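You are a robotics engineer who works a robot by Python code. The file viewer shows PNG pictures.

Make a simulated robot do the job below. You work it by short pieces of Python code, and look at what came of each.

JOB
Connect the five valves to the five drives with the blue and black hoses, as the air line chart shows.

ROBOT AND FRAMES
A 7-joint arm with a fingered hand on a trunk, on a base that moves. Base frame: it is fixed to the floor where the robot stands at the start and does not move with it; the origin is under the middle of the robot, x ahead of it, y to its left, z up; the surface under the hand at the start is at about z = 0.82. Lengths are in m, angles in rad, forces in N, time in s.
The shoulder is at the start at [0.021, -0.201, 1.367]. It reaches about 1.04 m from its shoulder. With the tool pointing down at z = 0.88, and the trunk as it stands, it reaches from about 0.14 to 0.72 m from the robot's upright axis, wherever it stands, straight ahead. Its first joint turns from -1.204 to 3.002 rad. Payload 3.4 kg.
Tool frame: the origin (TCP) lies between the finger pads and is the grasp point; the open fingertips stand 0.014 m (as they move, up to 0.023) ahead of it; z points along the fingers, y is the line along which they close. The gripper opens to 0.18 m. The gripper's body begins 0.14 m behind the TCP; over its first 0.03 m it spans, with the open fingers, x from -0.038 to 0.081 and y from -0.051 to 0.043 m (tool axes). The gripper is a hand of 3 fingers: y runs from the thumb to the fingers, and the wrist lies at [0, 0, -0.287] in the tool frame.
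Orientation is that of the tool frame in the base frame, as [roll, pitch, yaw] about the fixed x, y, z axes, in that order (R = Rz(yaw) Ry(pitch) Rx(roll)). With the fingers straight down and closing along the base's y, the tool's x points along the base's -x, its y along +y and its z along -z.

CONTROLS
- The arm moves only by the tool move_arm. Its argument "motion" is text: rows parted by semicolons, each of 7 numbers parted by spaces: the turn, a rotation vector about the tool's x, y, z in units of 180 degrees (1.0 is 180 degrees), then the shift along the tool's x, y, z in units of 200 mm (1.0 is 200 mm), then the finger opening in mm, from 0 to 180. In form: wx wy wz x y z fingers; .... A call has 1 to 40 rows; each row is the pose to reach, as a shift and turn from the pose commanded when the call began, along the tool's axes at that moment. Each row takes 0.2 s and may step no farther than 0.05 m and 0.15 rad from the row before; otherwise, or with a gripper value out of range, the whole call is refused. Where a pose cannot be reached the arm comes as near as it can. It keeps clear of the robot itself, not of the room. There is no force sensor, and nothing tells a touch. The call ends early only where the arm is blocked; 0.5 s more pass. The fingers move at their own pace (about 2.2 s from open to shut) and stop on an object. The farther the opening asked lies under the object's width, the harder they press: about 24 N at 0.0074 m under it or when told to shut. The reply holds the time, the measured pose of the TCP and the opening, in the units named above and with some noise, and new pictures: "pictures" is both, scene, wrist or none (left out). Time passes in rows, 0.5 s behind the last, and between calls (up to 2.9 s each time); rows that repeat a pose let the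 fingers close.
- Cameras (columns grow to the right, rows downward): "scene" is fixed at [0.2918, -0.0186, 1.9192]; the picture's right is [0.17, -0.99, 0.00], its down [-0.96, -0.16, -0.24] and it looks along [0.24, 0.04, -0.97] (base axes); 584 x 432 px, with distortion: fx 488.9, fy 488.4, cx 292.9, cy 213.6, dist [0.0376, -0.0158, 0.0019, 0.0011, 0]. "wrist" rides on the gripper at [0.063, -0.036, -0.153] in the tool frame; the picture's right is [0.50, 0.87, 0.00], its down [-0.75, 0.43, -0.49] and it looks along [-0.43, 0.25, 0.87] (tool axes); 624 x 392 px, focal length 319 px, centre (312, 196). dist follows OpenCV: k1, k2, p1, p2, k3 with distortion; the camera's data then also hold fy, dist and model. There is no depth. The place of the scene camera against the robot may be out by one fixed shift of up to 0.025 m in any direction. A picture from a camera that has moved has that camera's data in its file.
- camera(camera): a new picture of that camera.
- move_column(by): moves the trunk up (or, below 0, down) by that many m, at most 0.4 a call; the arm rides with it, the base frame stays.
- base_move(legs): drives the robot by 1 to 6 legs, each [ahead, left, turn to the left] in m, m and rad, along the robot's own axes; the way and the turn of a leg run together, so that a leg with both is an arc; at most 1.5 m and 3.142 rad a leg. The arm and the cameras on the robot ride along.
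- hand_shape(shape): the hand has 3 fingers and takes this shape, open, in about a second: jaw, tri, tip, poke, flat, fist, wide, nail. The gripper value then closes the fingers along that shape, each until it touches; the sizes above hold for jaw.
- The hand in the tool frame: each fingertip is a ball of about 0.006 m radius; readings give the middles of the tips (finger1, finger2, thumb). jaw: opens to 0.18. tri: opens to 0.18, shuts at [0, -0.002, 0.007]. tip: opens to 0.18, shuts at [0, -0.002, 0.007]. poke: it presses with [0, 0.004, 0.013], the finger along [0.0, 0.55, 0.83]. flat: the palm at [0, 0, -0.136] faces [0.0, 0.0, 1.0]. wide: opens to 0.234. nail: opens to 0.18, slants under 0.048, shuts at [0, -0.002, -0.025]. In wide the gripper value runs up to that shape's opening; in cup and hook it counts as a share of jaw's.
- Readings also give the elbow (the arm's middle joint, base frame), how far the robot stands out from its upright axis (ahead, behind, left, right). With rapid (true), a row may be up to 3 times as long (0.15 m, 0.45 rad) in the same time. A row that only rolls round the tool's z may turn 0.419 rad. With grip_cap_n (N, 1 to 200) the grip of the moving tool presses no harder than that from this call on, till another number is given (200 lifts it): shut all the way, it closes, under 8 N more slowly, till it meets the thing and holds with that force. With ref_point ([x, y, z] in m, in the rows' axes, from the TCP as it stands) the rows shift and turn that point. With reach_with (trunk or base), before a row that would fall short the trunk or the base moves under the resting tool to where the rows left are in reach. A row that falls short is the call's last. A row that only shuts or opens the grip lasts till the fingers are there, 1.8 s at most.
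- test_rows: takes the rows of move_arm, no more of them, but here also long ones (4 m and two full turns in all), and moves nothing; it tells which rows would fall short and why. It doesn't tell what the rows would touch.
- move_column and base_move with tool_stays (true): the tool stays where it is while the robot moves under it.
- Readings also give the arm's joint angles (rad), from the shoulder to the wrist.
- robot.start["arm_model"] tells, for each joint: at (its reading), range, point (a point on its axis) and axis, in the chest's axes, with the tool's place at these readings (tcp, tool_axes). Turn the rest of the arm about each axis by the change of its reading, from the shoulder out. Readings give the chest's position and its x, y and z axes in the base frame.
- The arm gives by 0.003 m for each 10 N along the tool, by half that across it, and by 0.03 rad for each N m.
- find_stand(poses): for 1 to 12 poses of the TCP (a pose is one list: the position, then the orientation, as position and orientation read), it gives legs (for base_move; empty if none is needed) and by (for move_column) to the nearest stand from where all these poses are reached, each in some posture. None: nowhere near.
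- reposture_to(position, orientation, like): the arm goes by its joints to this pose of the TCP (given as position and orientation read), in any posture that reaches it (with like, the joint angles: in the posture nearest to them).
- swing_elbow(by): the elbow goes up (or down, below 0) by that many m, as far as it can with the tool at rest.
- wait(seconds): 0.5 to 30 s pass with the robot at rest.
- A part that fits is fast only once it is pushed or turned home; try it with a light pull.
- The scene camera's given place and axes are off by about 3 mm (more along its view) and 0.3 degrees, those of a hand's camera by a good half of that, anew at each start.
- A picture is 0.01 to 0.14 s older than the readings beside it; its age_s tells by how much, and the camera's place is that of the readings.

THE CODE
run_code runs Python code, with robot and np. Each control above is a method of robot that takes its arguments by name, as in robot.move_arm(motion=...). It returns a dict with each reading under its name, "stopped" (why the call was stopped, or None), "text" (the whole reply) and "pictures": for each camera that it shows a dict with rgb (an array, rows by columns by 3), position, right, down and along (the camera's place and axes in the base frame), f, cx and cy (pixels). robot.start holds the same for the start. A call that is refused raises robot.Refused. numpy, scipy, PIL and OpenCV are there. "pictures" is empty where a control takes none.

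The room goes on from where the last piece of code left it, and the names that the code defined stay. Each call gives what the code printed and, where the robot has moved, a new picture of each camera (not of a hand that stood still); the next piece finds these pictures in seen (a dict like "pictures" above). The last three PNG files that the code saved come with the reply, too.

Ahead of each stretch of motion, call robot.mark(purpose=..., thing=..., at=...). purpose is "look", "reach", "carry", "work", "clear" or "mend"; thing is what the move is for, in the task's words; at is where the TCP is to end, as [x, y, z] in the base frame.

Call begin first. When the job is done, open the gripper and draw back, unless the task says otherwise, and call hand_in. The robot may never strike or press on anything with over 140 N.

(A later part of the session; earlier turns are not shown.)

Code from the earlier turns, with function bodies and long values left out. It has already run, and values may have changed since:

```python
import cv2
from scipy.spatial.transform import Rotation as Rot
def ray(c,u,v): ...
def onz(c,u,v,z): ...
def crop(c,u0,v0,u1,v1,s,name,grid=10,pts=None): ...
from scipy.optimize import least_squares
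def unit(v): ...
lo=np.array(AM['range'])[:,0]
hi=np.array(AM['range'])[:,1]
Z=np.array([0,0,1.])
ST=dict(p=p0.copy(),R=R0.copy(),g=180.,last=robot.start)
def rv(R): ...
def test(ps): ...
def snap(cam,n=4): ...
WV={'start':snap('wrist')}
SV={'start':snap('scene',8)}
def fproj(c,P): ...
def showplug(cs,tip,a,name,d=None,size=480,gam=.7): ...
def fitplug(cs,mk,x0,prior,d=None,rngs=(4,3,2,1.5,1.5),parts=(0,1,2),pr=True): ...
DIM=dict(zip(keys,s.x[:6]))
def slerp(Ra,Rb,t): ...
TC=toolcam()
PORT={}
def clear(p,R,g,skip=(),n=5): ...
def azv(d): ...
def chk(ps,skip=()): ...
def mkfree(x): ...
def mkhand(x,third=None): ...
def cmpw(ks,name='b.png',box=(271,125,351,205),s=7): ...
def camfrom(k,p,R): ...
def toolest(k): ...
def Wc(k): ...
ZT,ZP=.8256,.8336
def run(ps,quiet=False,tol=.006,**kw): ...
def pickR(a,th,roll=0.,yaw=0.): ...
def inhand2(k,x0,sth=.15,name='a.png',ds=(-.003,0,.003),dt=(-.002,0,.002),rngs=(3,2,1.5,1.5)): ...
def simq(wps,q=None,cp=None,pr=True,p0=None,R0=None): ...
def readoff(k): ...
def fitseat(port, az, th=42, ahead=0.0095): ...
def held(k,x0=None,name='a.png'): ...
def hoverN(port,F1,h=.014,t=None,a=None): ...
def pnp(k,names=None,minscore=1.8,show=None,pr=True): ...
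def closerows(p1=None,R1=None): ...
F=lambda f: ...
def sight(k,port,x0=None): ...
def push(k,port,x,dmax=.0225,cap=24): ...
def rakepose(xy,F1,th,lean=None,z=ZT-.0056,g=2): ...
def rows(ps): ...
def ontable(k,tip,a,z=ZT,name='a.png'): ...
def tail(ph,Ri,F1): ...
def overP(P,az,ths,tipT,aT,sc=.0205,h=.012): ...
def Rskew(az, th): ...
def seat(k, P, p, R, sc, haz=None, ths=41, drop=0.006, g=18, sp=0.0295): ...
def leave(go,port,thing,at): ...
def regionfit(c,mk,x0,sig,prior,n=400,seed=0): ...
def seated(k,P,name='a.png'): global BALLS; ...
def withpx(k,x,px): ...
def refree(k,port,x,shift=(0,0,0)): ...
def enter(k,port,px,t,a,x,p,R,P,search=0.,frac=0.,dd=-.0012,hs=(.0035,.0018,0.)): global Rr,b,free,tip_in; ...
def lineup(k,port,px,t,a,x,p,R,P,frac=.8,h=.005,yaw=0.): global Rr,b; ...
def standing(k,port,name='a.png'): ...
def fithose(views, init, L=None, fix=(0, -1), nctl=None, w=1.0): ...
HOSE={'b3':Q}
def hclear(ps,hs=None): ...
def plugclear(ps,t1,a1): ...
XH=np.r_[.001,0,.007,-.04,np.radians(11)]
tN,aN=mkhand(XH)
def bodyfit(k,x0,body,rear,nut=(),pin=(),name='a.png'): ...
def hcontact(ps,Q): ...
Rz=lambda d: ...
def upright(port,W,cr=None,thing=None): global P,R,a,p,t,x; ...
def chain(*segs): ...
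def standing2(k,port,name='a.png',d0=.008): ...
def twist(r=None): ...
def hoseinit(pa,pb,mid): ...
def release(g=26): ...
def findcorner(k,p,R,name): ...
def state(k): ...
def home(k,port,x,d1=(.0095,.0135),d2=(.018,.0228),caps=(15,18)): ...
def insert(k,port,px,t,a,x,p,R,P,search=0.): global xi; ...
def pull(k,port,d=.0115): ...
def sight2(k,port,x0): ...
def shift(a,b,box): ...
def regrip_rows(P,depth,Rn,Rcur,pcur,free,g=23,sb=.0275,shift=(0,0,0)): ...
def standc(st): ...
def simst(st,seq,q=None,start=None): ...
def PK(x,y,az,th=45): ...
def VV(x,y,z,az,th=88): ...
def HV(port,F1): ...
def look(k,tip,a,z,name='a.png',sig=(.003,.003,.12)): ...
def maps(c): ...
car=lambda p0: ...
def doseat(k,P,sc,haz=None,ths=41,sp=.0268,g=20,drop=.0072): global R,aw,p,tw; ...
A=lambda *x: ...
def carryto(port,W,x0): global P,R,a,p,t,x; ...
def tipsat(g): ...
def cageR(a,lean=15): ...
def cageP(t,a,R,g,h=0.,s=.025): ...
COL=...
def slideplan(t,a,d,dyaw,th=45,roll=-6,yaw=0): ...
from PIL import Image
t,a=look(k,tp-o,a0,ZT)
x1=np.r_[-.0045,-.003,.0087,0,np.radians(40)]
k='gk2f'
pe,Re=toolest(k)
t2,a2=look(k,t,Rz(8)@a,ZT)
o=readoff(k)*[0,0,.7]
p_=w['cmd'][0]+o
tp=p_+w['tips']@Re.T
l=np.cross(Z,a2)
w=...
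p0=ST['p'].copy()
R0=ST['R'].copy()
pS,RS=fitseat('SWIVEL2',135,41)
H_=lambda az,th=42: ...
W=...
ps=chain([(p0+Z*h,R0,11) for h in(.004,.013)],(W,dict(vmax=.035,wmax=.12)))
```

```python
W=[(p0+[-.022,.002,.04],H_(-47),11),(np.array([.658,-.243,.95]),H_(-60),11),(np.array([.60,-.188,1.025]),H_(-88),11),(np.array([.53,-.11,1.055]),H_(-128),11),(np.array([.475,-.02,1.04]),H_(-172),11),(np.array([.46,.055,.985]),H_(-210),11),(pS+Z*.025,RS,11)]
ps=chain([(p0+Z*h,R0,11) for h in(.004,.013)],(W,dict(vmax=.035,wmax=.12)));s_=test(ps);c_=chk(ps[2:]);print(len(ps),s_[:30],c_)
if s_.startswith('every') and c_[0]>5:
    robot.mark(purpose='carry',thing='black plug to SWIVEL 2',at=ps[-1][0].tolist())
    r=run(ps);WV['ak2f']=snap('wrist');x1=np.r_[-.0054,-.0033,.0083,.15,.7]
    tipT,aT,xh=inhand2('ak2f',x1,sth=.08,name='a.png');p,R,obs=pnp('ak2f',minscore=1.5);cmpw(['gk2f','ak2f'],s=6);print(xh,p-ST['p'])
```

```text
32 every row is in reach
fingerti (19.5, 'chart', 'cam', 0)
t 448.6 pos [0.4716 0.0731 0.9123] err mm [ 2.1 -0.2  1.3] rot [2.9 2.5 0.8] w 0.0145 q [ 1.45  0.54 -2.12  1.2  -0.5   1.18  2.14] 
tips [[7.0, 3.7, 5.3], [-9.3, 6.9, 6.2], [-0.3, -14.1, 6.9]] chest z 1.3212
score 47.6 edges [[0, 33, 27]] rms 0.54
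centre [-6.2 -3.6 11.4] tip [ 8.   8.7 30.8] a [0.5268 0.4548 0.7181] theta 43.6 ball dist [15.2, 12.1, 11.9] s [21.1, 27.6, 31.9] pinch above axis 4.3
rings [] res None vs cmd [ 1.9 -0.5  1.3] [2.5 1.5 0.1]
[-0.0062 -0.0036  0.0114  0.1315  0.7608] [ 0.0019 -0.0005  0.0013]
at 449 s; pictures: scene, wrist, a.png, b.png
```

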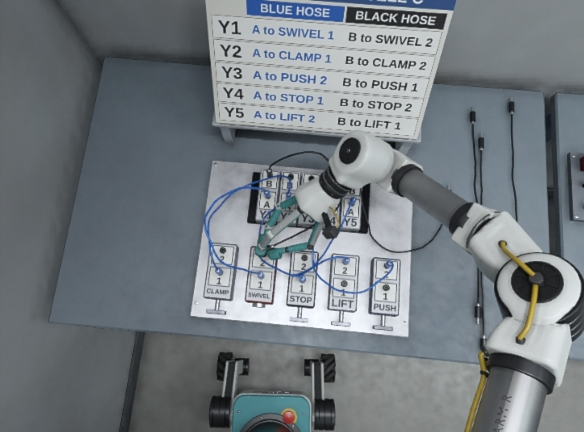

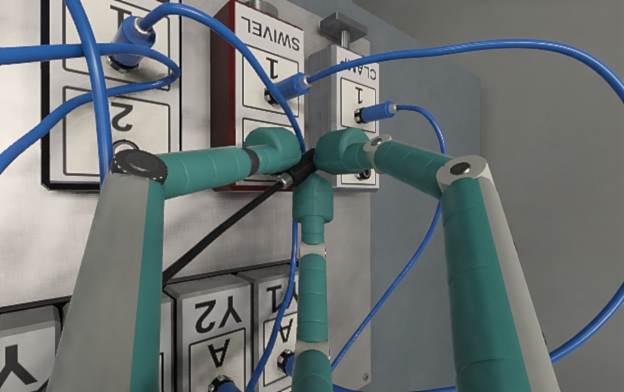

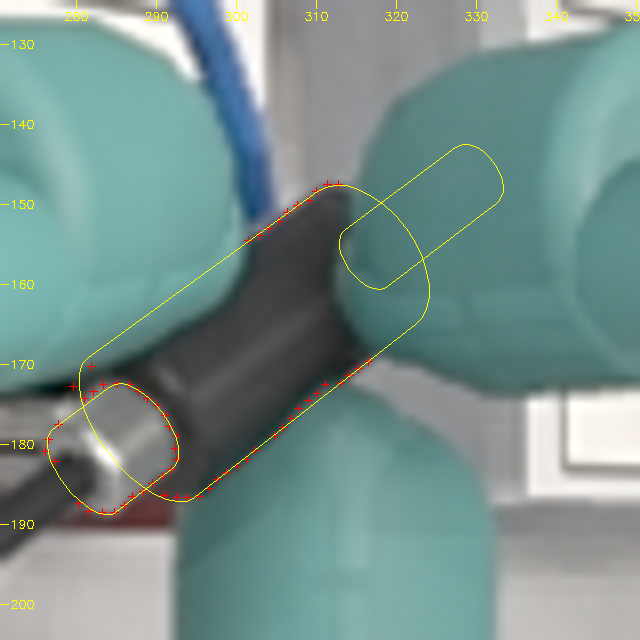

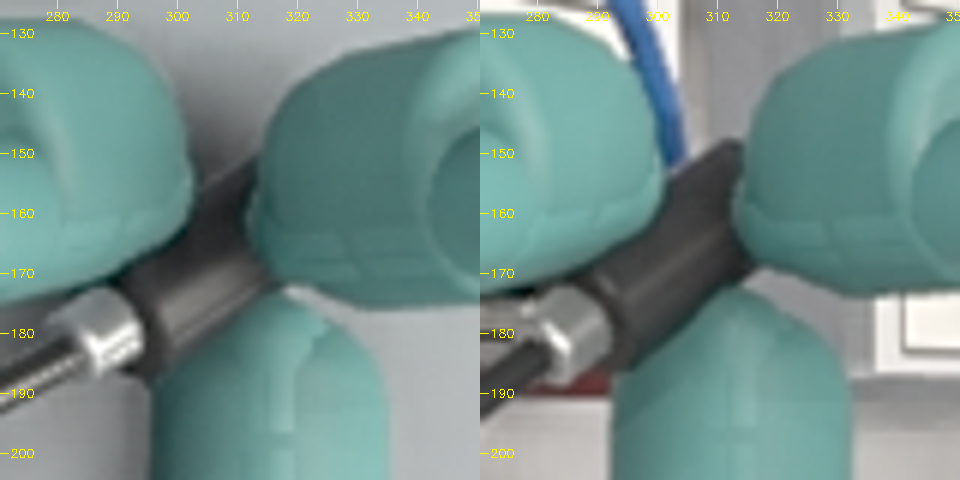

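```python
c=camfrom('ak2f',p,R);im=cv2.resize(WV['ak2f']['rgb'],None,fx=2,fy=2,interpolation=cv2.INTER_CUBIC)
for k,Q in HOSE.items():
    Q=Q[(Q-c['position'])@c['along']>.03];q=fproj(c,Q[::4])
    for u in q: cv2.circle(im,(int(u[0]*2+1),int(u[1]*2+1)),2,(255,255,0),-1)
for k in PORT:
    q=fproj(c,PORT[k]+np.array([azv(d)*.006 for d in range(0,360,20)]));cv2.polylines(im,[np.round(q*2+1).astype(np.int32)],True,(255,0,0),1)
Image.fromarray(im).save('w.png')
SV['ak2f']=robot.camera(camera='scene')['pictures']['scene'];crop(SV['ak2f'],190,130,420,330,5,'s.png')
Q=HOSE['b3'];d=np.linalg.norm((Q-PORT['SWIVEL2'])[:,:2],axis=1);print(np.round((Q-PORT['SWIVEL2'])[d<.04][::3]*1e3))
```

```text
[[ 36.  16.   6.]
 [ 30.  16.   7.]
 [ 25.  15.   8.]
 [ 20.  14.   8.]
 [ 15.  13.   8.]
 [ 10.  12.   8.]
 [  5.  11.   8.]
 [  0.   9.   8.]
 [ -4.   7.   9.]
 [ -8.   5.  10.]
 [-12.   2.  11.]
 [-15.  -1.  12.]
 [-19.  -5.  15.]
 [-22.  -9.  18.]
 [-24. -13.  21.]
 [-26. -18.  25.]
 [-29. -23.  28.]]
at 449 s; pictures: w.png, s.png
```

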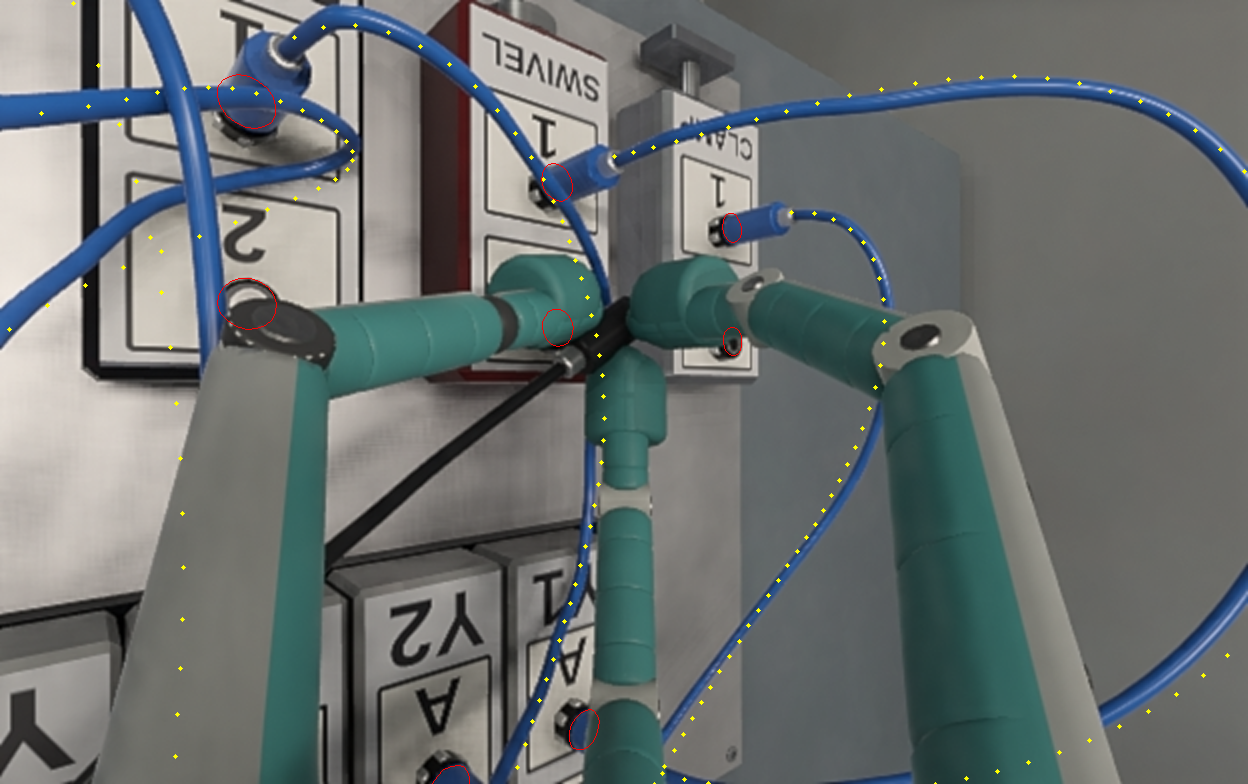

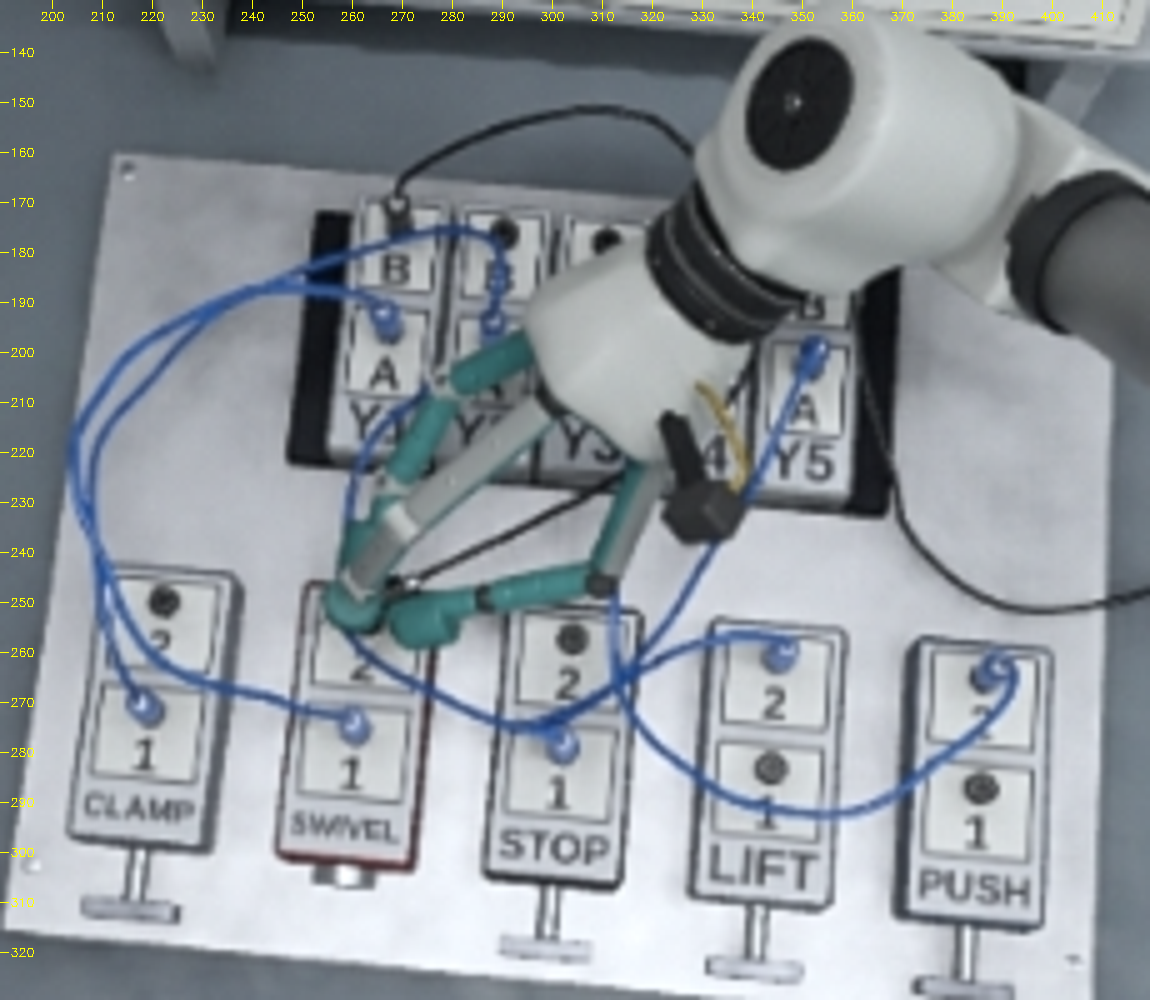

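```python
def fixdepth(k,x):
    tp=WV[k]['tips'];r_=unit(x[:3]-TC['position'])
    def mk(d): y=x.copy();y[:3]+=r_*d;return y
    def f(d):
        t_,a_=mkhand(mk(d[0]));return [(np.linalg.norm(np.cross(q-t_,a_))-.0114)*1e3*w for q,w in zip(tp,(1,.5,.5))]
    d=least_squares(f,[0.],x_scale=.001).x[0];y=mk(d);t_,a_=mkhand(y)
    print('depth',round(d*1e3,1),'dist',[float(round(np.linalg.norm(np.cross(q-t_,a_))*1e3,1)) for q in tp],'s',[float(round((t_-q)@a_*1e3,1)) for q in tp]);return t_,a_,y
tipT,aT,xh=fixdepth('ak2f',xh)
p=WV['ak2f']['cmd'][0]+np.array([.0012,-.0003,.0008])
ok=doseat('k2f',PORT['SWIVEL2'],.0185,haz=128)
if ok: cmpw(['ak2f','sk2f'],s=6)
```

```text
depth -4.5 dist [11.5, 12.2, 10.3] s [18.7, 25.2, 29.5]
hand az 128 plug [-0.51  0.86  0.04] pinch s 27.3 back -1.5
every row is in reach [(-0.4, 'SWIVEL', 'T.0.0'), (2.4, 'fSWIVEL2', 'T.0.0'), (8.3, 'STOP', 'T.1.0')]
t 450.3 pos [0.4695 0.0759 0.8804] err mm [2.7 1.3 2.9] rot [ 8.2 -4.   0.7] w 0.0188 q [ 1.39  0.59 -2.11  1.26 -0.49  1.03  2.17] 
tips [[14.9, 8.6, 8.4], [-14.6, 7.7, 7.0], [-0.2, -14.8, 6.4]] chest z 1.3213
rings [] res None vs cmd [2.1 1.3 2.3] [ 7.6 -4.7 -0.3]
score 42.0 az 118.2 hand az 127.6 pitch -2.1 support s,left [19.5  1.2] balls s,left,up [[9.9, 0.7, 11.7], [24.7, -16.3, -7.4], [28.9, 10.1, -6.5]]
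at 451 s; pictures: scene, wrist, a.png, b.png
```

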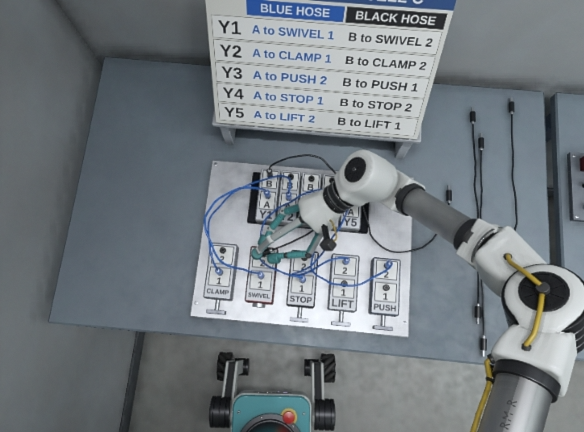

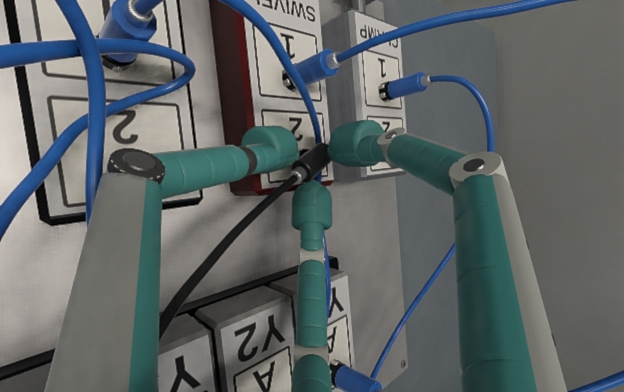

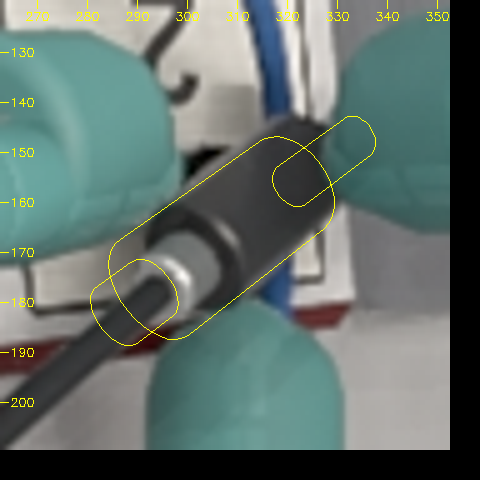

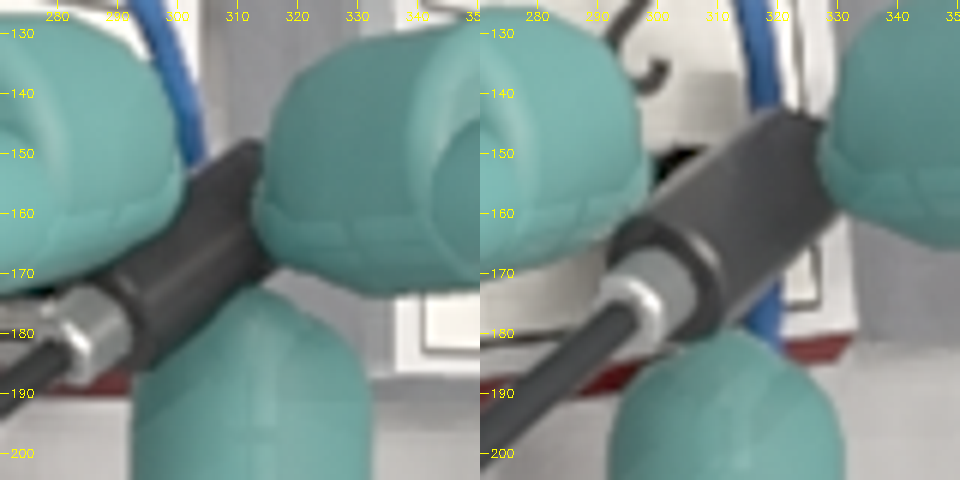

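```python
k='sk2f';p,R,obs=pnp(k,minscore=1.2);c=camfrom(k,p,R);P=PORT['SWIVEL2'];tp=p+WV[k]['tips']@R.T
def rep(tip,a):
    l=unit(np.cross(Z,a));n=np.cross(a,l);S=np.array([[(tip-q)@a,(q-tip)@l,(q-tip)@n] for q in tp])
    print('az',np.degrees(np.arctan2(a[1],a[0])).round(1),'pitch',np.degrees(np.arcsin(a[2])).round(1),'support s,left,up',np.round([(tip-P)@a*1e3,(P-tip)@l*1e3,(P-tip)@n*1e3],1),'balls',np.round(S*1e3,1).tolist())
best=None
for pit in(-.1,-.25,-.4):
  for dz in(.002,.005):
    cen=onz(c,311,163,P[2]+.0057+dz);x0=np.r_[cen[:2],np.radians(125),cen[2],pit]
    x,s=regionfit(c,mkfree,x0,(.0015,.0015,.1,.0015,.08),lambda x:np.array([(x[3]-x0[3])/.006]),seed=0);print(round(s,1),end=' ');rep(*mkfree(x))
    if best is None or s>best[0]: best=(s,x)
x=best[1];x1,E=fitplug([c],mkfree,x,lambda y:(y-x)/[.003,.003,.1,.003,.1],rngs=(1.5,1.5));tw,aw=mkfree(x1);rep(tw,aw);showplug([c],tw,aw,'a.png',size=640)
```

```text
rings [] res None vs cmd [2.1 1.3 2.3] [ 7.6 -4.7 -0.3]
33.2 az 121.4 pitch 5.0 support s,left,up [18.  -0.6 -9.6] balls [[6.4, -1.7, 6.3], [24.4, -17.8, -10.8], [27.0, 8.8, -9.4]]
29.0 az 122.5 pitch 5.7 support s,left,up [ 18.7  -1.3 -11.4] balls [[6.9, -2.6, 4.3], [25.4, -18.4, -12.5], [27.5, 8.2, -11.2]]
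36.3 az 118.0 pitch -9.9 support s,left,up [19.3 -0.6 -9.2] balls [[12.1, -1.1, 9.1], [24.1, -18.2, -11.8], [28.5, 8.2, -11.5]]
33.9 az 116.8 pitch -12.9 support s,left,up [16.7 -0.7 -9.6] balls [[10.5, -1.0, 9.1], [21.0, -18.4, -12.4], [26.0, 7.9, -12.4]]
35.8 az 112.0 pitch -18.0 support s,left,up [18.1  1.2 -5.8] balls [[13.7, 1.8, 13.4], [20.8, -16.8, -8.5], [27.8, 9.0, -9.6]]
32.7 az 114.6 pitch -14.6 support s,left,up [16.7 -0.2 -8.7] balls [[11.0, -0.1, 10.2], [20.3, -18.0, -11.4], [26.2, 8.0, -11.8]]
edges [[0, 56, 32]] rms 0.52
az 118.1 pitch -10.4 support s,left,up [20.  -0.3 -8.5] balls [[13.0, -0.8, 9.9], [24.8, -17.8, -11.2], [29.2, 8.5, -10.9]]
at 451 s; pictures: a.png
```

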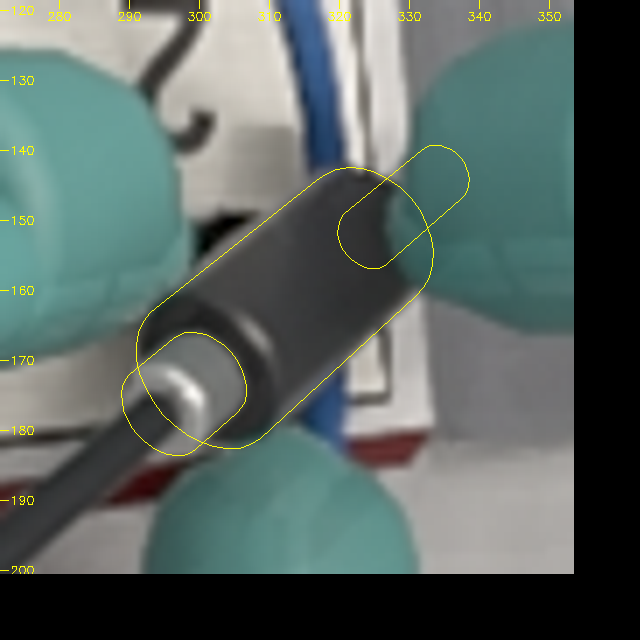

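```python
p0=ST['p'].copy();R0=ST['R'].copy();ah=azv(118);f1=R0@WV[k]['tips'][0]
def adj(yaw,up,back,left=0):
    R1=Rz(yaw)@R0;return p0+f1-Rz(yaw)@f1+Z*up-ah*back+np.cross(Z,ah)*left,R1
ps=[adj(-3,.003,.0005)+(19,),adj(-8,.0042,.003,.0008)+(16,),adj(-10,.0042,.004,.0012)+(15,),adj(-10,.0042,.004,.0012)+(15,)]
r=run(ps,grip_cap_n=4);WV['s2']=snap('wrist')
def seated2(k,P,az0,cen=(308,164),name='a.png'):
    global tp,tw,aw,p,R
    p,R,obs=pnp(k,minscore=1.5);c=camfrom(k,p,R);tp=p+WV[k]['tips']@R.T;best=None
    def pri(x):
        tip,a=mkfree(x);l=unit(np.cross(Z,a));n=np.cross(a,l);return np.array([((tip-P)@n-.0057-.006*abs(a[2]))/.0012])
    for pit in(0,-.2):
        q=onz(c,*cen,P[2]+.007);x0=np.r_[q[:2],np.radians(az0),q[2],pit]
        x,s=regionfit(c,mkfree,x0,(.002,.002,.1,.001,.08),pri,seed=0)
        if best is None or s>best[0]: best=(s,x)
    x=best[1];x1,E=fitplug([c],mkfree,x,lambda y:np.r_[(y-x)/[.003,.003,.1,.003,.1],pri(y)*2],rngs=(1.5,1.5));tw,aw=mkfree(x1);print('score',round(best[0],1),'hand az',np.degrees(np.arctan2(R[1,2],R[0,2])).round(1));rep(tw,aw);showplug([c],tw,aw,name,size=640)
seated2('s2',P,118);cmpw(['sk2f','s2'],s=6)
```

```text
t 452.0 pos [0.4674 0.0702 0.8822] err mm [2.4 1.3 0.5] rot [ 1.  -2.9  0.1] w 0.0155 q [ 1.4   0.7  -2.11  1.42 -0.51  0.85  2.29] 
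tips [[9.6, 5.6, 6.3], [-10.7, 6.5, 8.1], [0.8, -11.6, 6.3]] chest z 1.3204
rings [] res None vs cmd [1.8 0.7 1.2] [ 1.  -2.7 -0.1]
edges [[0, 49, 30]] rms 0.41
score 38.6 hand az 117.9
az 119.5 pitch -3.0 support s,left,up [19.6 -0.7 -6.1] balls [[20.2, 0.4, 10.6], [29.7, -10.3, -4.0], [30.0, 11.2, -2.2]]
at 452 s; pictures: scene, wrist, a.png, b.png
```

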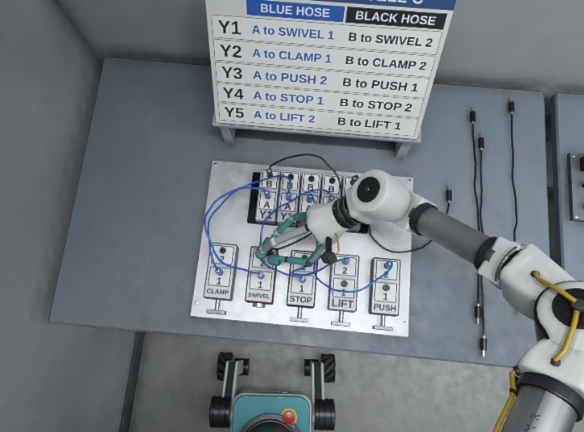

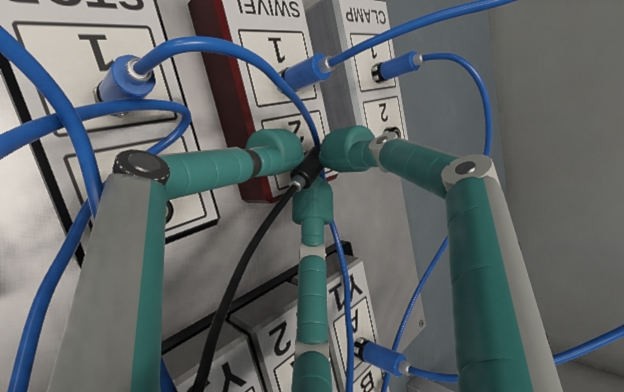

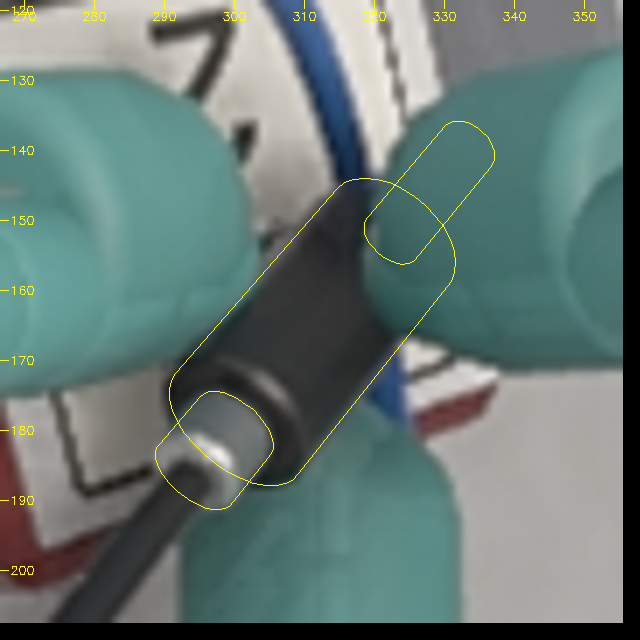

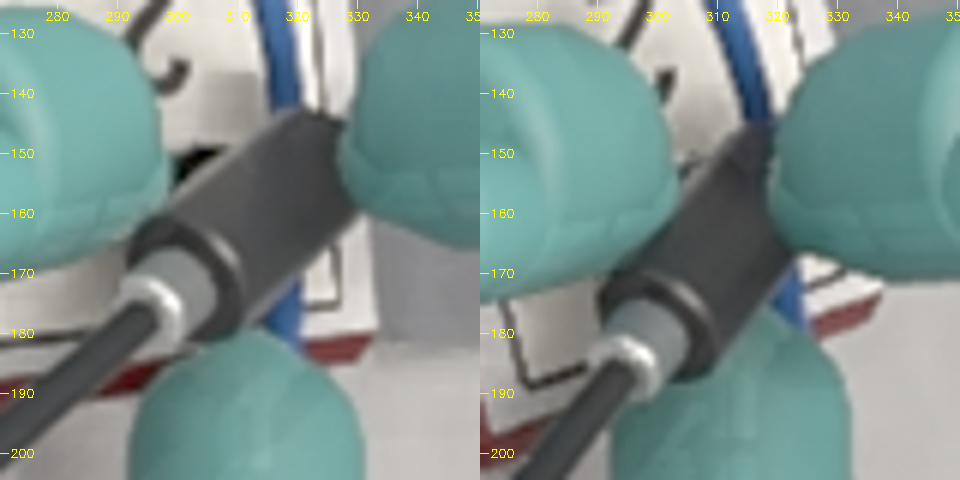

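```python
cmpw(['s2','sk2','sb1','c'],s=4)
for k_ in('s2','sk2','sb1','sb1f','c'): print(k_,np.round(WV[k_]['tips']*1e3,1).tolist())
print(XH); print(tN)
```

```text
s2 [[9.6, 5.6, 6.3], [-10.7, 6.5, 8.1], [0.8, -11.6, 6.3]]
sk2 [[12.0, 6.7, 6.7], [-10.8, 7.8, 7.9], [0.5, -13.7, 6.1]]
sb1 [[14.0, 7.8, 6.1], [-13.3, 8.8, 6.7], [-0.6, -15.2, 6.5]]
sb1f [[14.5, 8.2, 6.4], [-15.6, 8.8, 6.5], [0.4, -16.1, 7.1]]
c [[7.6, 5.3, 5.9], [-7.8, 5.6, 6.0], [0.2, -12.2, 6.4]]
[ 0.001  0.     0.007 -0.04   0.192]
[0.006  0.0016 0.0335]
at 452 s; pictures: b.png
```

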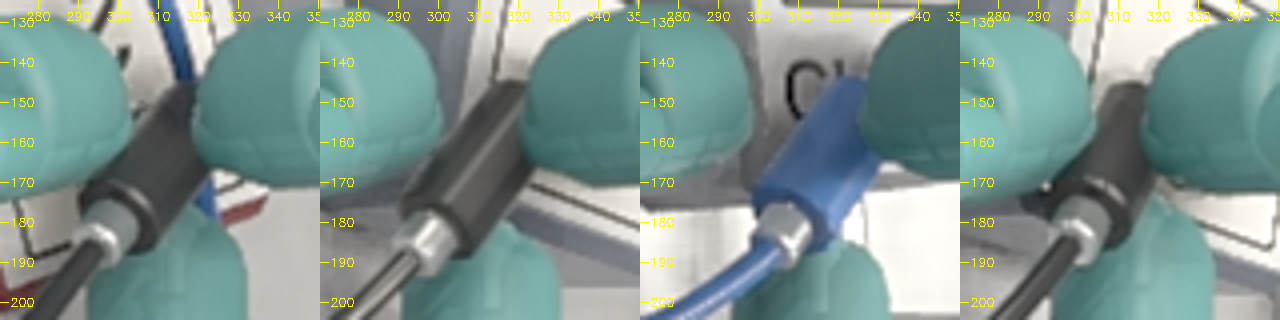

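```python
tg,ag=mkhand(np.array([-.001,0,.0075,-.04,.33]));print(tg,ag,lo,hi)
for F1 in(120,135,150,165,185,200,215,230,245):
    ph,Ri=hoverN('SWIVEL2',F1,.012,tg,ag);pe=ph-Z*.026
    q,wst=simq([(ST['p']+Z*.04,ST['R'],0),(ph+Z*.02,Ri,0),(pe,Ri,0)],pr=False)
    print(F1,np.round(q,2),round(wst,2),clear(pe,Ri,10,skip=('fSWIVEL2',),n=2),[(h[0],float(h[1]),h[3]) for h in hclear([(pe,Ri,10)]) if h[1]<15])
```

```text
[0.0071 0.0034 0.033 ] [0.3004 0.1273 0.9453] [-1.1519 -0.4014 -2.5656  0.0349 -2.8623 -2.0071 -3.002 ] [2.9671 2.5656 2.5656 2.5133 2.8623 2.0071 3.002 ]
120 [ 2.34 -0.4  -2.57  1.79 -0.43  0.43  3.  ] 0.0 [(12.0, 'SWIVEL', 'F1.0.0'), (16.7, 'plugSWIVEL1', 'T.0.8')] [('b3', -4.4, 'F1.0.0'), ('b1', -7.3, 'body')]
135 [ 2.32 -0.4  -2.57  1.82 -0.68  0.37  3.  ] 0.0 [(12.0, 'SWIVEL', 'F1.0.0'), (20.6, 'plugSWIVEL1', 'F1.0.7')] [('b3', -4.8, 'F1.0.0'), ('b1', 0.4, 'body')]
150 [ 2.3  -0.4  -2.57  1.85 -0.93  0.29  3.  ] 0.0 [(11.1, 'plugSWIVEL1', 'F1.0.8'), (12.0, 'SWIVEL', 'F1.0.0')] [('b3', -5.8, 'F1.0.0'), ('b1', 9.1, 'F1.2.5')]
165 [ 1.49  0.37 -1.83  1.82 -2.06  1.39  3.  ] 0.0 [(0.6, 'plugSWIVEL1', 'F1.0.8'), (12.0, 'SWIVEL', 'F1.0.0')] [('b3', -6.4, 'F1.0.0'), ('b1', 4.8, 'F1.1.0')]
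185 [ 1.69  0.36 -2.07  1.88 -1.99  1.08  2.78] 0.22 [(-10.4, 'plugSWIVEL1', 'F1.1.0'), (12.0, 'SWIVEL', 'F1.0.0')] [('b3', -6.4, 'F1.0.2'), ('b1', -6.2, 'F1.1.0')]
200 [ 1.69  0.43 -2.08  1.9  -1.99  0.98  2.48] 0.47 [(0.8, 'plugSWIVEL1', 'F1.0.8'), (12.0, 'SWIVEL', 'F1.0.0')] [('b3', -6.2, 'F1.0.3'), ('b1', 5.0, 'F1.1.0')]
215 [ 1.65  0.52 -2.04  1.89 -1.95  0.92  2.11] 0.48 [(11.4, 'plugSWIVEL1', 'F1.0.8'), (12.0, 'SWIVEL', 'F1.0.0')] [('b3', -4.4, 'F1.0.7'), ('b1', 14.6, 'F2.2.2')]
230 [ 1.59  0.59 -1.99  1.86 -1.86  0.88  1.7 ] 0.48 [(12.0, 'SWIVEL', 'F1.0.0'), (20.8, 'plugSWIVEL1', 'F1.0.7')] [('b3', -7.4, 'F1.1.5'), ('b1', 8.5, 'F2.2.0')]
245 [ 1.53  0.63 -1.93  1.8  -1.74  0.87  1.27] 0.48 [(12.0, 'SWIVEL', 'F1.0.0'), (19.6, 'plugSWIVEL1', 'F2.0.8')] [('b3', -1.4, 'F2.0.0'), ('b1', 2.7, 'F2.2.0')]
at 452 s; pictures: none, as the robot has not moved
```

```python
r=run(closerows()[:3],grip_cap_n=12);WV['c']=snap('wrist',4);tg,ag,xg,im=held('c',XH+[0,0,0,0,.15]);print(np.round(xg,4));cmpw(['s2','c'],s=6)
```

```text
t 453.1 pos [0.466  0.0695 0.8865] err mm [1.  0.6 0.8] rot [ 1.  -2.9  0.1] w 0.0123 q [ 1.4   0.7  -2.11  1.43 -0.51  0.85  2.29] 
tips [[8.1, 5.8, 5.8], [-9.3, 5.7, 6.2], [0.0, -10.9, 5.6]] chest z 1.3204
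c n [2, 37, 38, 14] res [0.52, -0.15, 0.1, -0.03] rms 0.54 tip [ 8.6  4.4 30.3] a [0.363 0.181 0.914] th 23.9 ball [10.2, 10.1, 10.4] s [22.3, 28.3, 28.5]
score 30.7 tip px [324.6 142.5]
[-0.0012 -0.0005  0.0056 -0.025   0.4171]
at 453 s; pictures: scene, wrist, a.png, b.png
```

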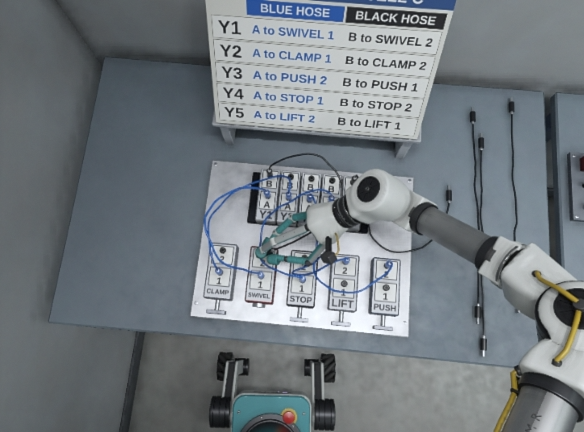

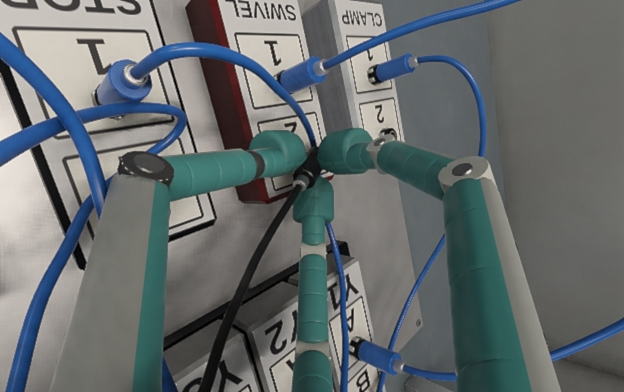

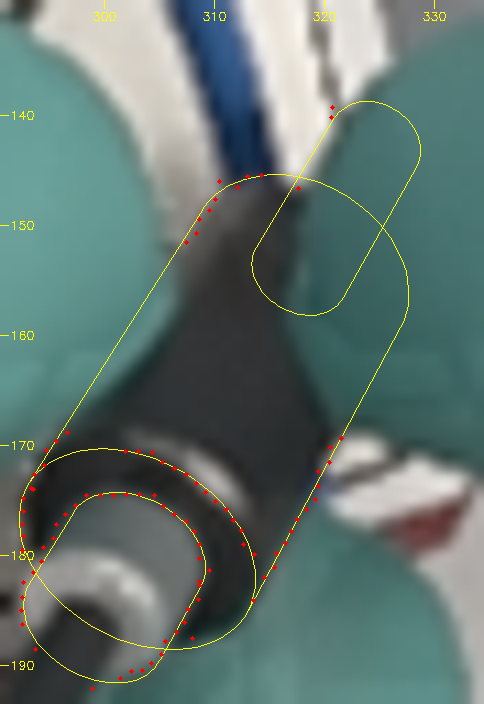

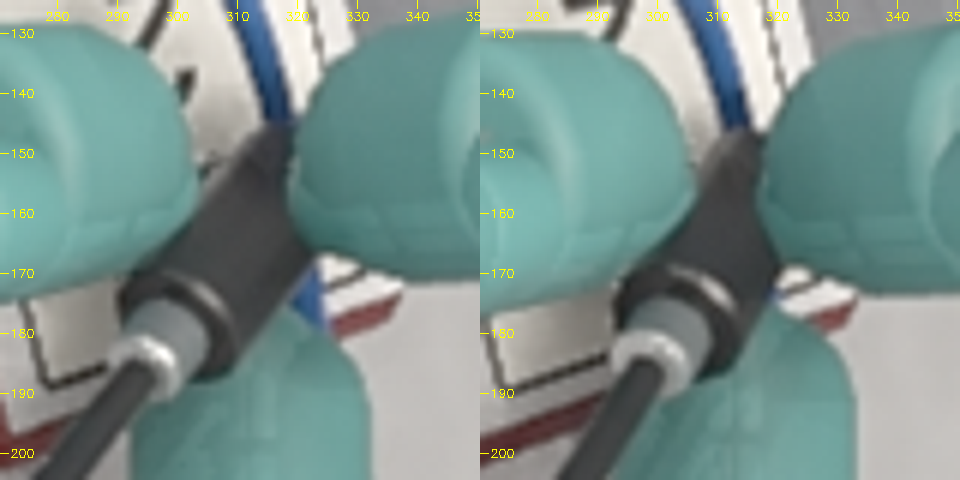

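```python
ph,Ri=hoverN('SWIVEL2',240,.014,tg,ag);pe=ph-Z*.028
print(clear(pe,Ri,10,skip=('fSWIVEL2',),n=3),[(h[0],float(h[1]),h[3]) for h in hclear([(pe,Ri,10)]) if h[1]<15])
p0=ST['p'].copy();R0=ST['R'].copy()
W=[(p0+[.002,-.002,.022],slerp(R0,Ri,.06),0),(p0+[.004,0,.05],slerp(R0,Ri,.3),0),(ph+[.006,-.002,.028],slerp(R0,Ri,.7),0),(ph+[.002,0,.014],slerp(R0,Ri,.94),0),(ph,Ri,0)]
ps=chain((W,dict(vmax=.035,wmax=.12)));print(len(ps),test(ps)[:40],chk(ps[1:]),hclear(ps));print([float(np.round((q+R_@tg)[2],3)) for q,R_,g in ps])
hcontact(ps,HOSE['b1'])
```

```text
[(9.2, 'SWIVEL', 'F1.0.0'), (17.1, 'plugSTOP1', 'F1.1.8'), (19.6, 'plugSWIVEL1', 'F2.0.8')] [('b3', -8.8, 'F1.1.8'), ('b1', -0.4, 'F2.2.0')]
21 every row is in reach
fingertips at the  (25.8, 'fSWIVEL2', 'T.0.0', 0) [('b3', np.float64(5.6), 20, 'F1.1.0', [0.429, 0.041, 0.911]), ('b2', np.float64(46.1), 0, 'F2.2.0', [0.594, 0.048, 0.915]), ('b1', np.float64(10.3), 20, 'F2.1.7', [0.409, 0.106, 0.969]), ('b4', np.float64(-8.9), 0, 'T.2.3', [0.477, -0.029, 0.942]), ('b5', np.float64(8.6), 0, 'T.2.2', [0.453, -0.036, 0.931])]
[0.882, 0.894, 0.9, 0.905, 0.909, 0.913, 0.915, 0.915, 0.915, 0.914, 0.914, 0.914, 0.914, 0.914, 0.912, 0.908, 0.905, 0.901, 0.896, 0.889, 0.884]
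0 [0.466 0.068 0.895] 36 F1.0.7 [-0.99  0.12 -0.05]
1 [0.467 0.067 0.909] 36 F1.0.5 [-0.98  0.17 -0.13]
2 [0.468 0.067 0.916] 36 F1.0.7 [-0.94  0.26 -0.22]
3 [0.468 0.068 0.922] 35 F1.0.7 [-0.92  0.31 -0.26]
4 [0.468 0.068 0.927] 35 F1.0.7 [-0.89  0.36 -0.29]
5 [0.469 0.069 0.933] 36 F1.0.7 [-0.85  0.41 -0.32]
6 [0.469 0.069 0.936] 35 F1.0.7 [-0.82  0.44 -0.36]
7 [0.469 0.07  0.937] 34 F1.0.7 [-0.8   0.47 -0.36]
8 [0.468 0.071 0.938] 33 F1.0.7 [-0.78  0.51 -0.36]
9 [0.468 0.072 0.94 ] 33 F1.0.7 [-0.76  0.52 -0.39]
10 [0.468 0.073 0.941] 33 F1.0.7 [-0.74  0.55 -0.37]
11 [0.467 0.074 0.942] 33 F1.0.7 [-0.73  0.56 -0.39]
12 [0.467 0.074 0.943] 33 F1.0.7 [-0.72  0.59 -0.37]
13 [0.467 0.075 0.943] 33 F1.0.7 [-0.7   0.6  -0.38]
14 [0.466 0.076 0.942] 33 F1.0.7 [-0.71  0.62 -0.35]
15 [0.465 0.076 0.939] 32 F1.0.5 [-0.81  0.52 -0.29]
16 [0.464 0.077 0.936] 32 F1.0.5 [-0.81  0.52 -0.27]
17 [0.464 0.077 0.933] 29 F2.1.3 [-0.97  0.14 -0.21]
18 [0.463 0.077 0.928] 21 F2.1.5 [-0.92  0.26 -0.28]
19 [0.461 0.077 0.92 ] 14 F2.1.5 [-0.94  0.2  -0.29]
20 [0.461 0.077 0.916] 10 F2.1.7 [-0.84  0.4  -0.35]
at 453 s; pictures: scene, wrist
```

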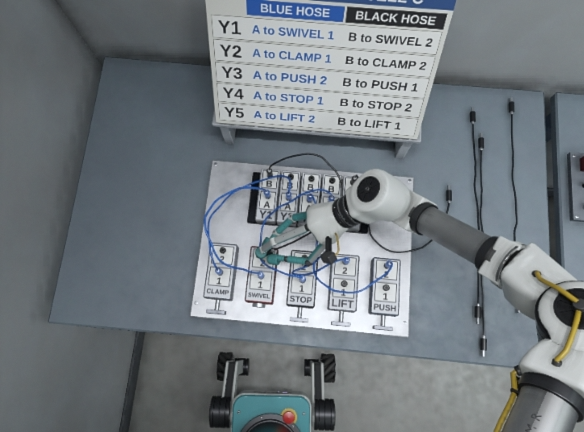

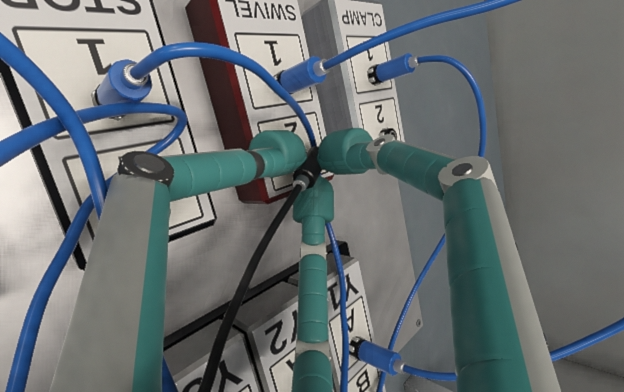

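```python
robot.mark(purpose='carry',thing='black plug to SWIVEL 2',at=ph.tolist())
carryto('SWIVEL2',W,xg)
```

```text
21 every row is in reach
 (11.9, 'fSWIVEL2', 'F2.0.0', 0)
t 457.7 pos [0.463  0.0785 0.9175] err mm [2.2 1.1 1.4] rot [ 1.3 -1.1  1.5] w 0.0123 q [ 1.77  0.59 -2.15  1.91 -1.78  0.68  1.56] 
tips [[8.1, 5.8, 5.8], [-9.3, 5.7, 6.2], [0.0, -10.9, 5.6]] chest z 1.3202
h n [2, 35, 28, 15] res [0.3, 0.12, -0.04, 0.15] rms 0.59 tip [ 5.7  4.3 30.9] a [0.243 0.183 0.953] th 17.6 ball [10.3, 10.6, 10.3] s [23.1, 26.9, 28.3]
score 31.8 tip px [321.9 146. ]
rings ['SWIVEL2'] res 0.1 vs cmd [1.5 0.5 1.6] [ 1.7 -0.9  2.8]
ring points 24 port shift mm [-0.04  0.07]
tip-port [ 1.7  3.5 16.1] axis [ 0.001  0.128 -0.992] port px [334.7 130.3]
at 458 s; pictures: scene, wrist, a.png
```

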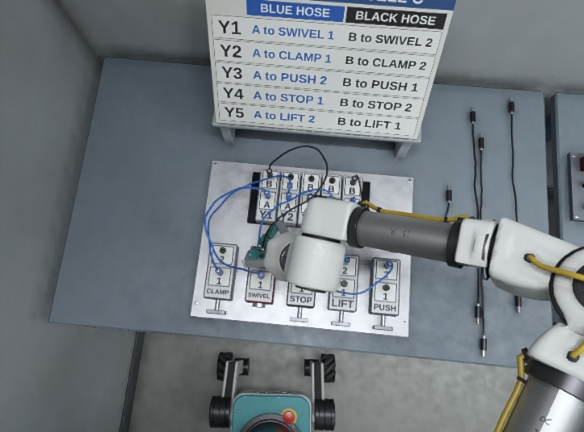

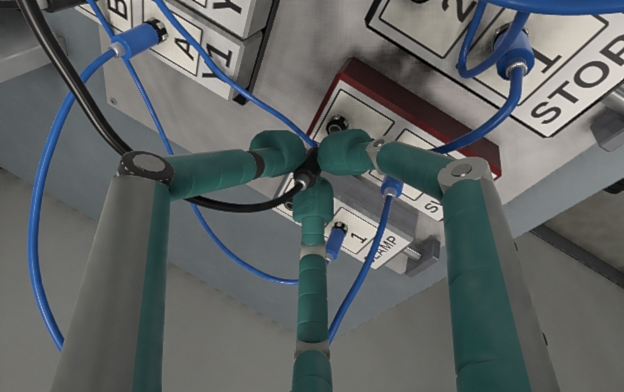

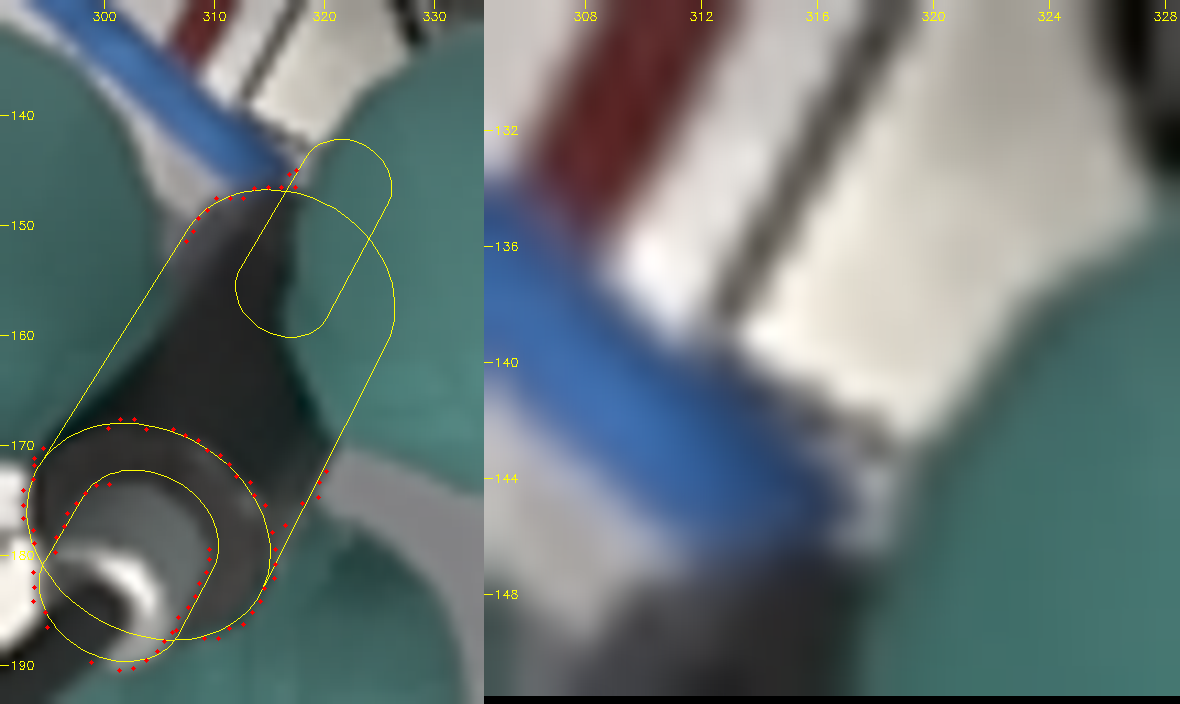

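```python
def lineup2(k,port,t,a,x,p,R,P,ppx=(321,135),h=.009,frac=.9,yaw=0.):
    dR=Rz(yaw)@Rot.from_rotvec(np.cross(R@a,-Z)*frac).as_matrix();Rn=dR@R;o,r_=ray(TC,*ppx);o=Rn@o;r_=Rn@r_;zt=(Rn@t)[2]-h;w=o+r_*(zt-o[2])/r_[2]
    q=ST['p']+(P-w-p);Rr=dR@ST['R'];print('tip offset',np.round((Rn@t-w)*1e3,1));n=max(2,int(np.ceil(np.linalg.norm(rv(ST['R'].T@Rr))/.1)))
    ps=[(ST['p']+(q-ST['p'])*f+Z*.001*(f<1),slerp(ST['R'],Rr,f),0) for f in np.arange(1,n+1)/n];s=test(chain(ps,[(q-Z*.033,Rr,0)]))
    if not s.startswith('every'): print(s[:200]);return t,a,x,p,R,P
    robot.mark(purpose='work',thing='push the %s plug into %s'%(COL,port),at=(q-Z*.024).tolist())
    run(ps);return sight(k,port,x)
t,a,x,p,R,P=lineup2('h2','SWIVEL2',t,a,x,p,R,P)
```

```text
tip offset [-4.   0.7  9. ]
t 458.7 pos [0.4554 0.0771 0.91  ] err mm [ 0.2 -1.2  0.5] rot [ 2.1 -1.3  0.2] w 0.0123 q [ 1.78  0.5  -2.16  1.89 -1.77  0.79  1.6 ] 
tips [[8.1, 5.8, 5.8], [-9.3, 5.7, 6.2], [-0.3, -11.3, 6.5]] chest z 1.3202
h2 n [10, 35, 37, 11] res [0.23, -0.26, 0.04, 0.02] rms 0.6 tip [ 7.   4.1 30.9] a [0.303 0.173 0.937] th 20.4 ball [10.5, 10.3, 10.7] s [22.9, 27.8, 27.7]
score 27.1 tip px [322.7 144. ]
rings ['CLAMP2'] res 0.1 vs cmd [ 0.3 -0.1  0.8] [ 0.4 -1.1 -0.1]
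ring points 31 port shift mm [-0.22  0.02]
tip-port [-4.7 -1.3  8. ] axis [ 0.01  -0.051 -0.999] port px [318.8 135.4]
at 459 s; pictures: scene, wrist, a.png
```

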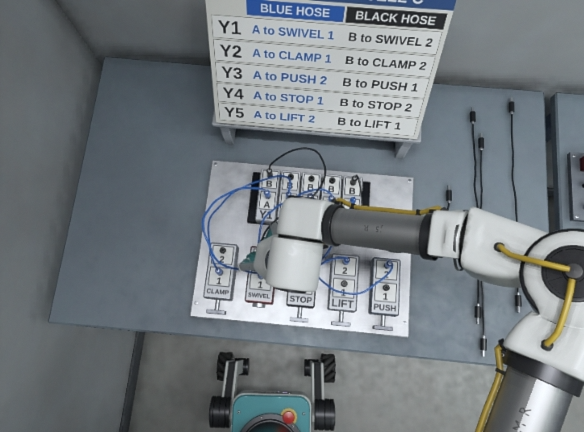

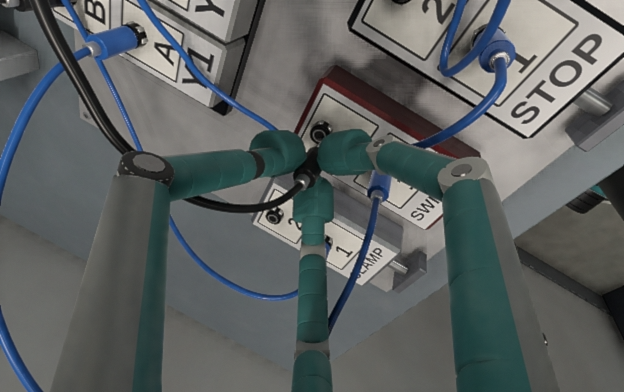

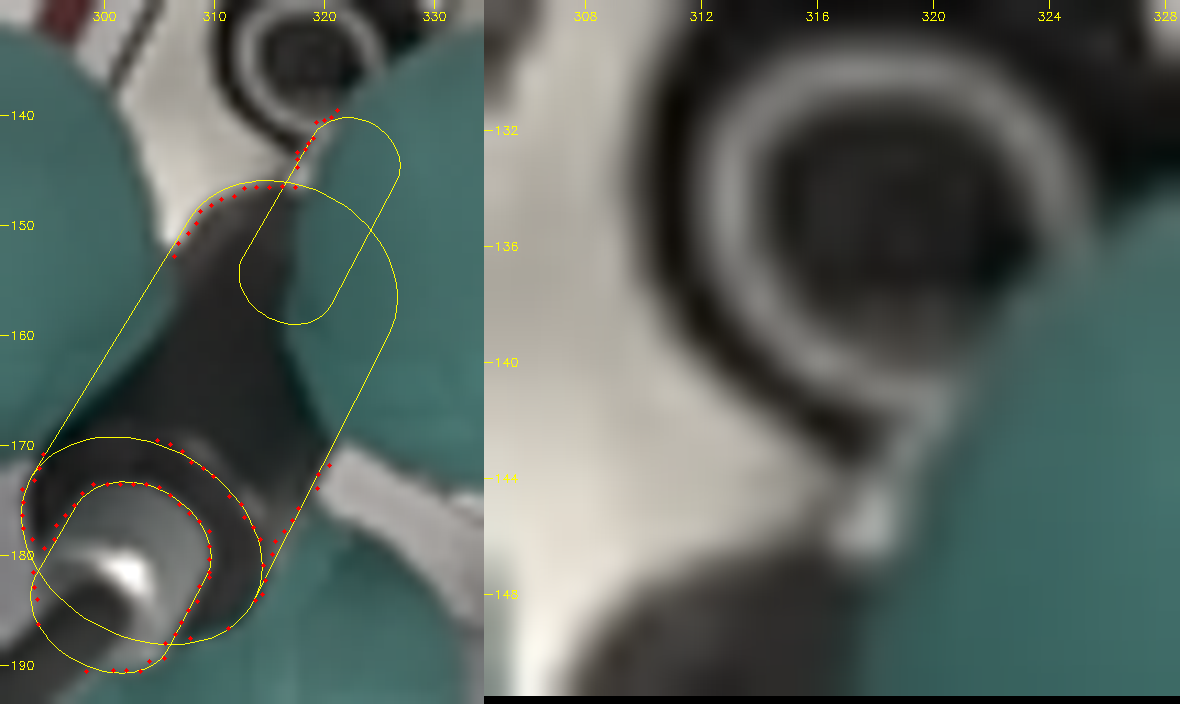

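```python
print(DIM)
box=(291,136,331,194)
ims=[crop(np.clip((WV[k_]['f32']/255)**.5*300-30,0,255).astype(np.uint8),*box,14,None,grid=4) for k_ in('h','h2')]
Image.fromarray(np.hstack(ims)).save('b.png')
```

```text
{'lp': np.float64(0.012864723828852875), 'lb': np.float64(0.023777544208142175), 'lf': np.float64(0.005600897904072515), 'rp': np.float64(0.0026180676913851084), 'rb': np.float64(0.006049016269272389), 'rf': np.float64(0.0035193591290597886)}
at 459 s; pictures: b.png
```

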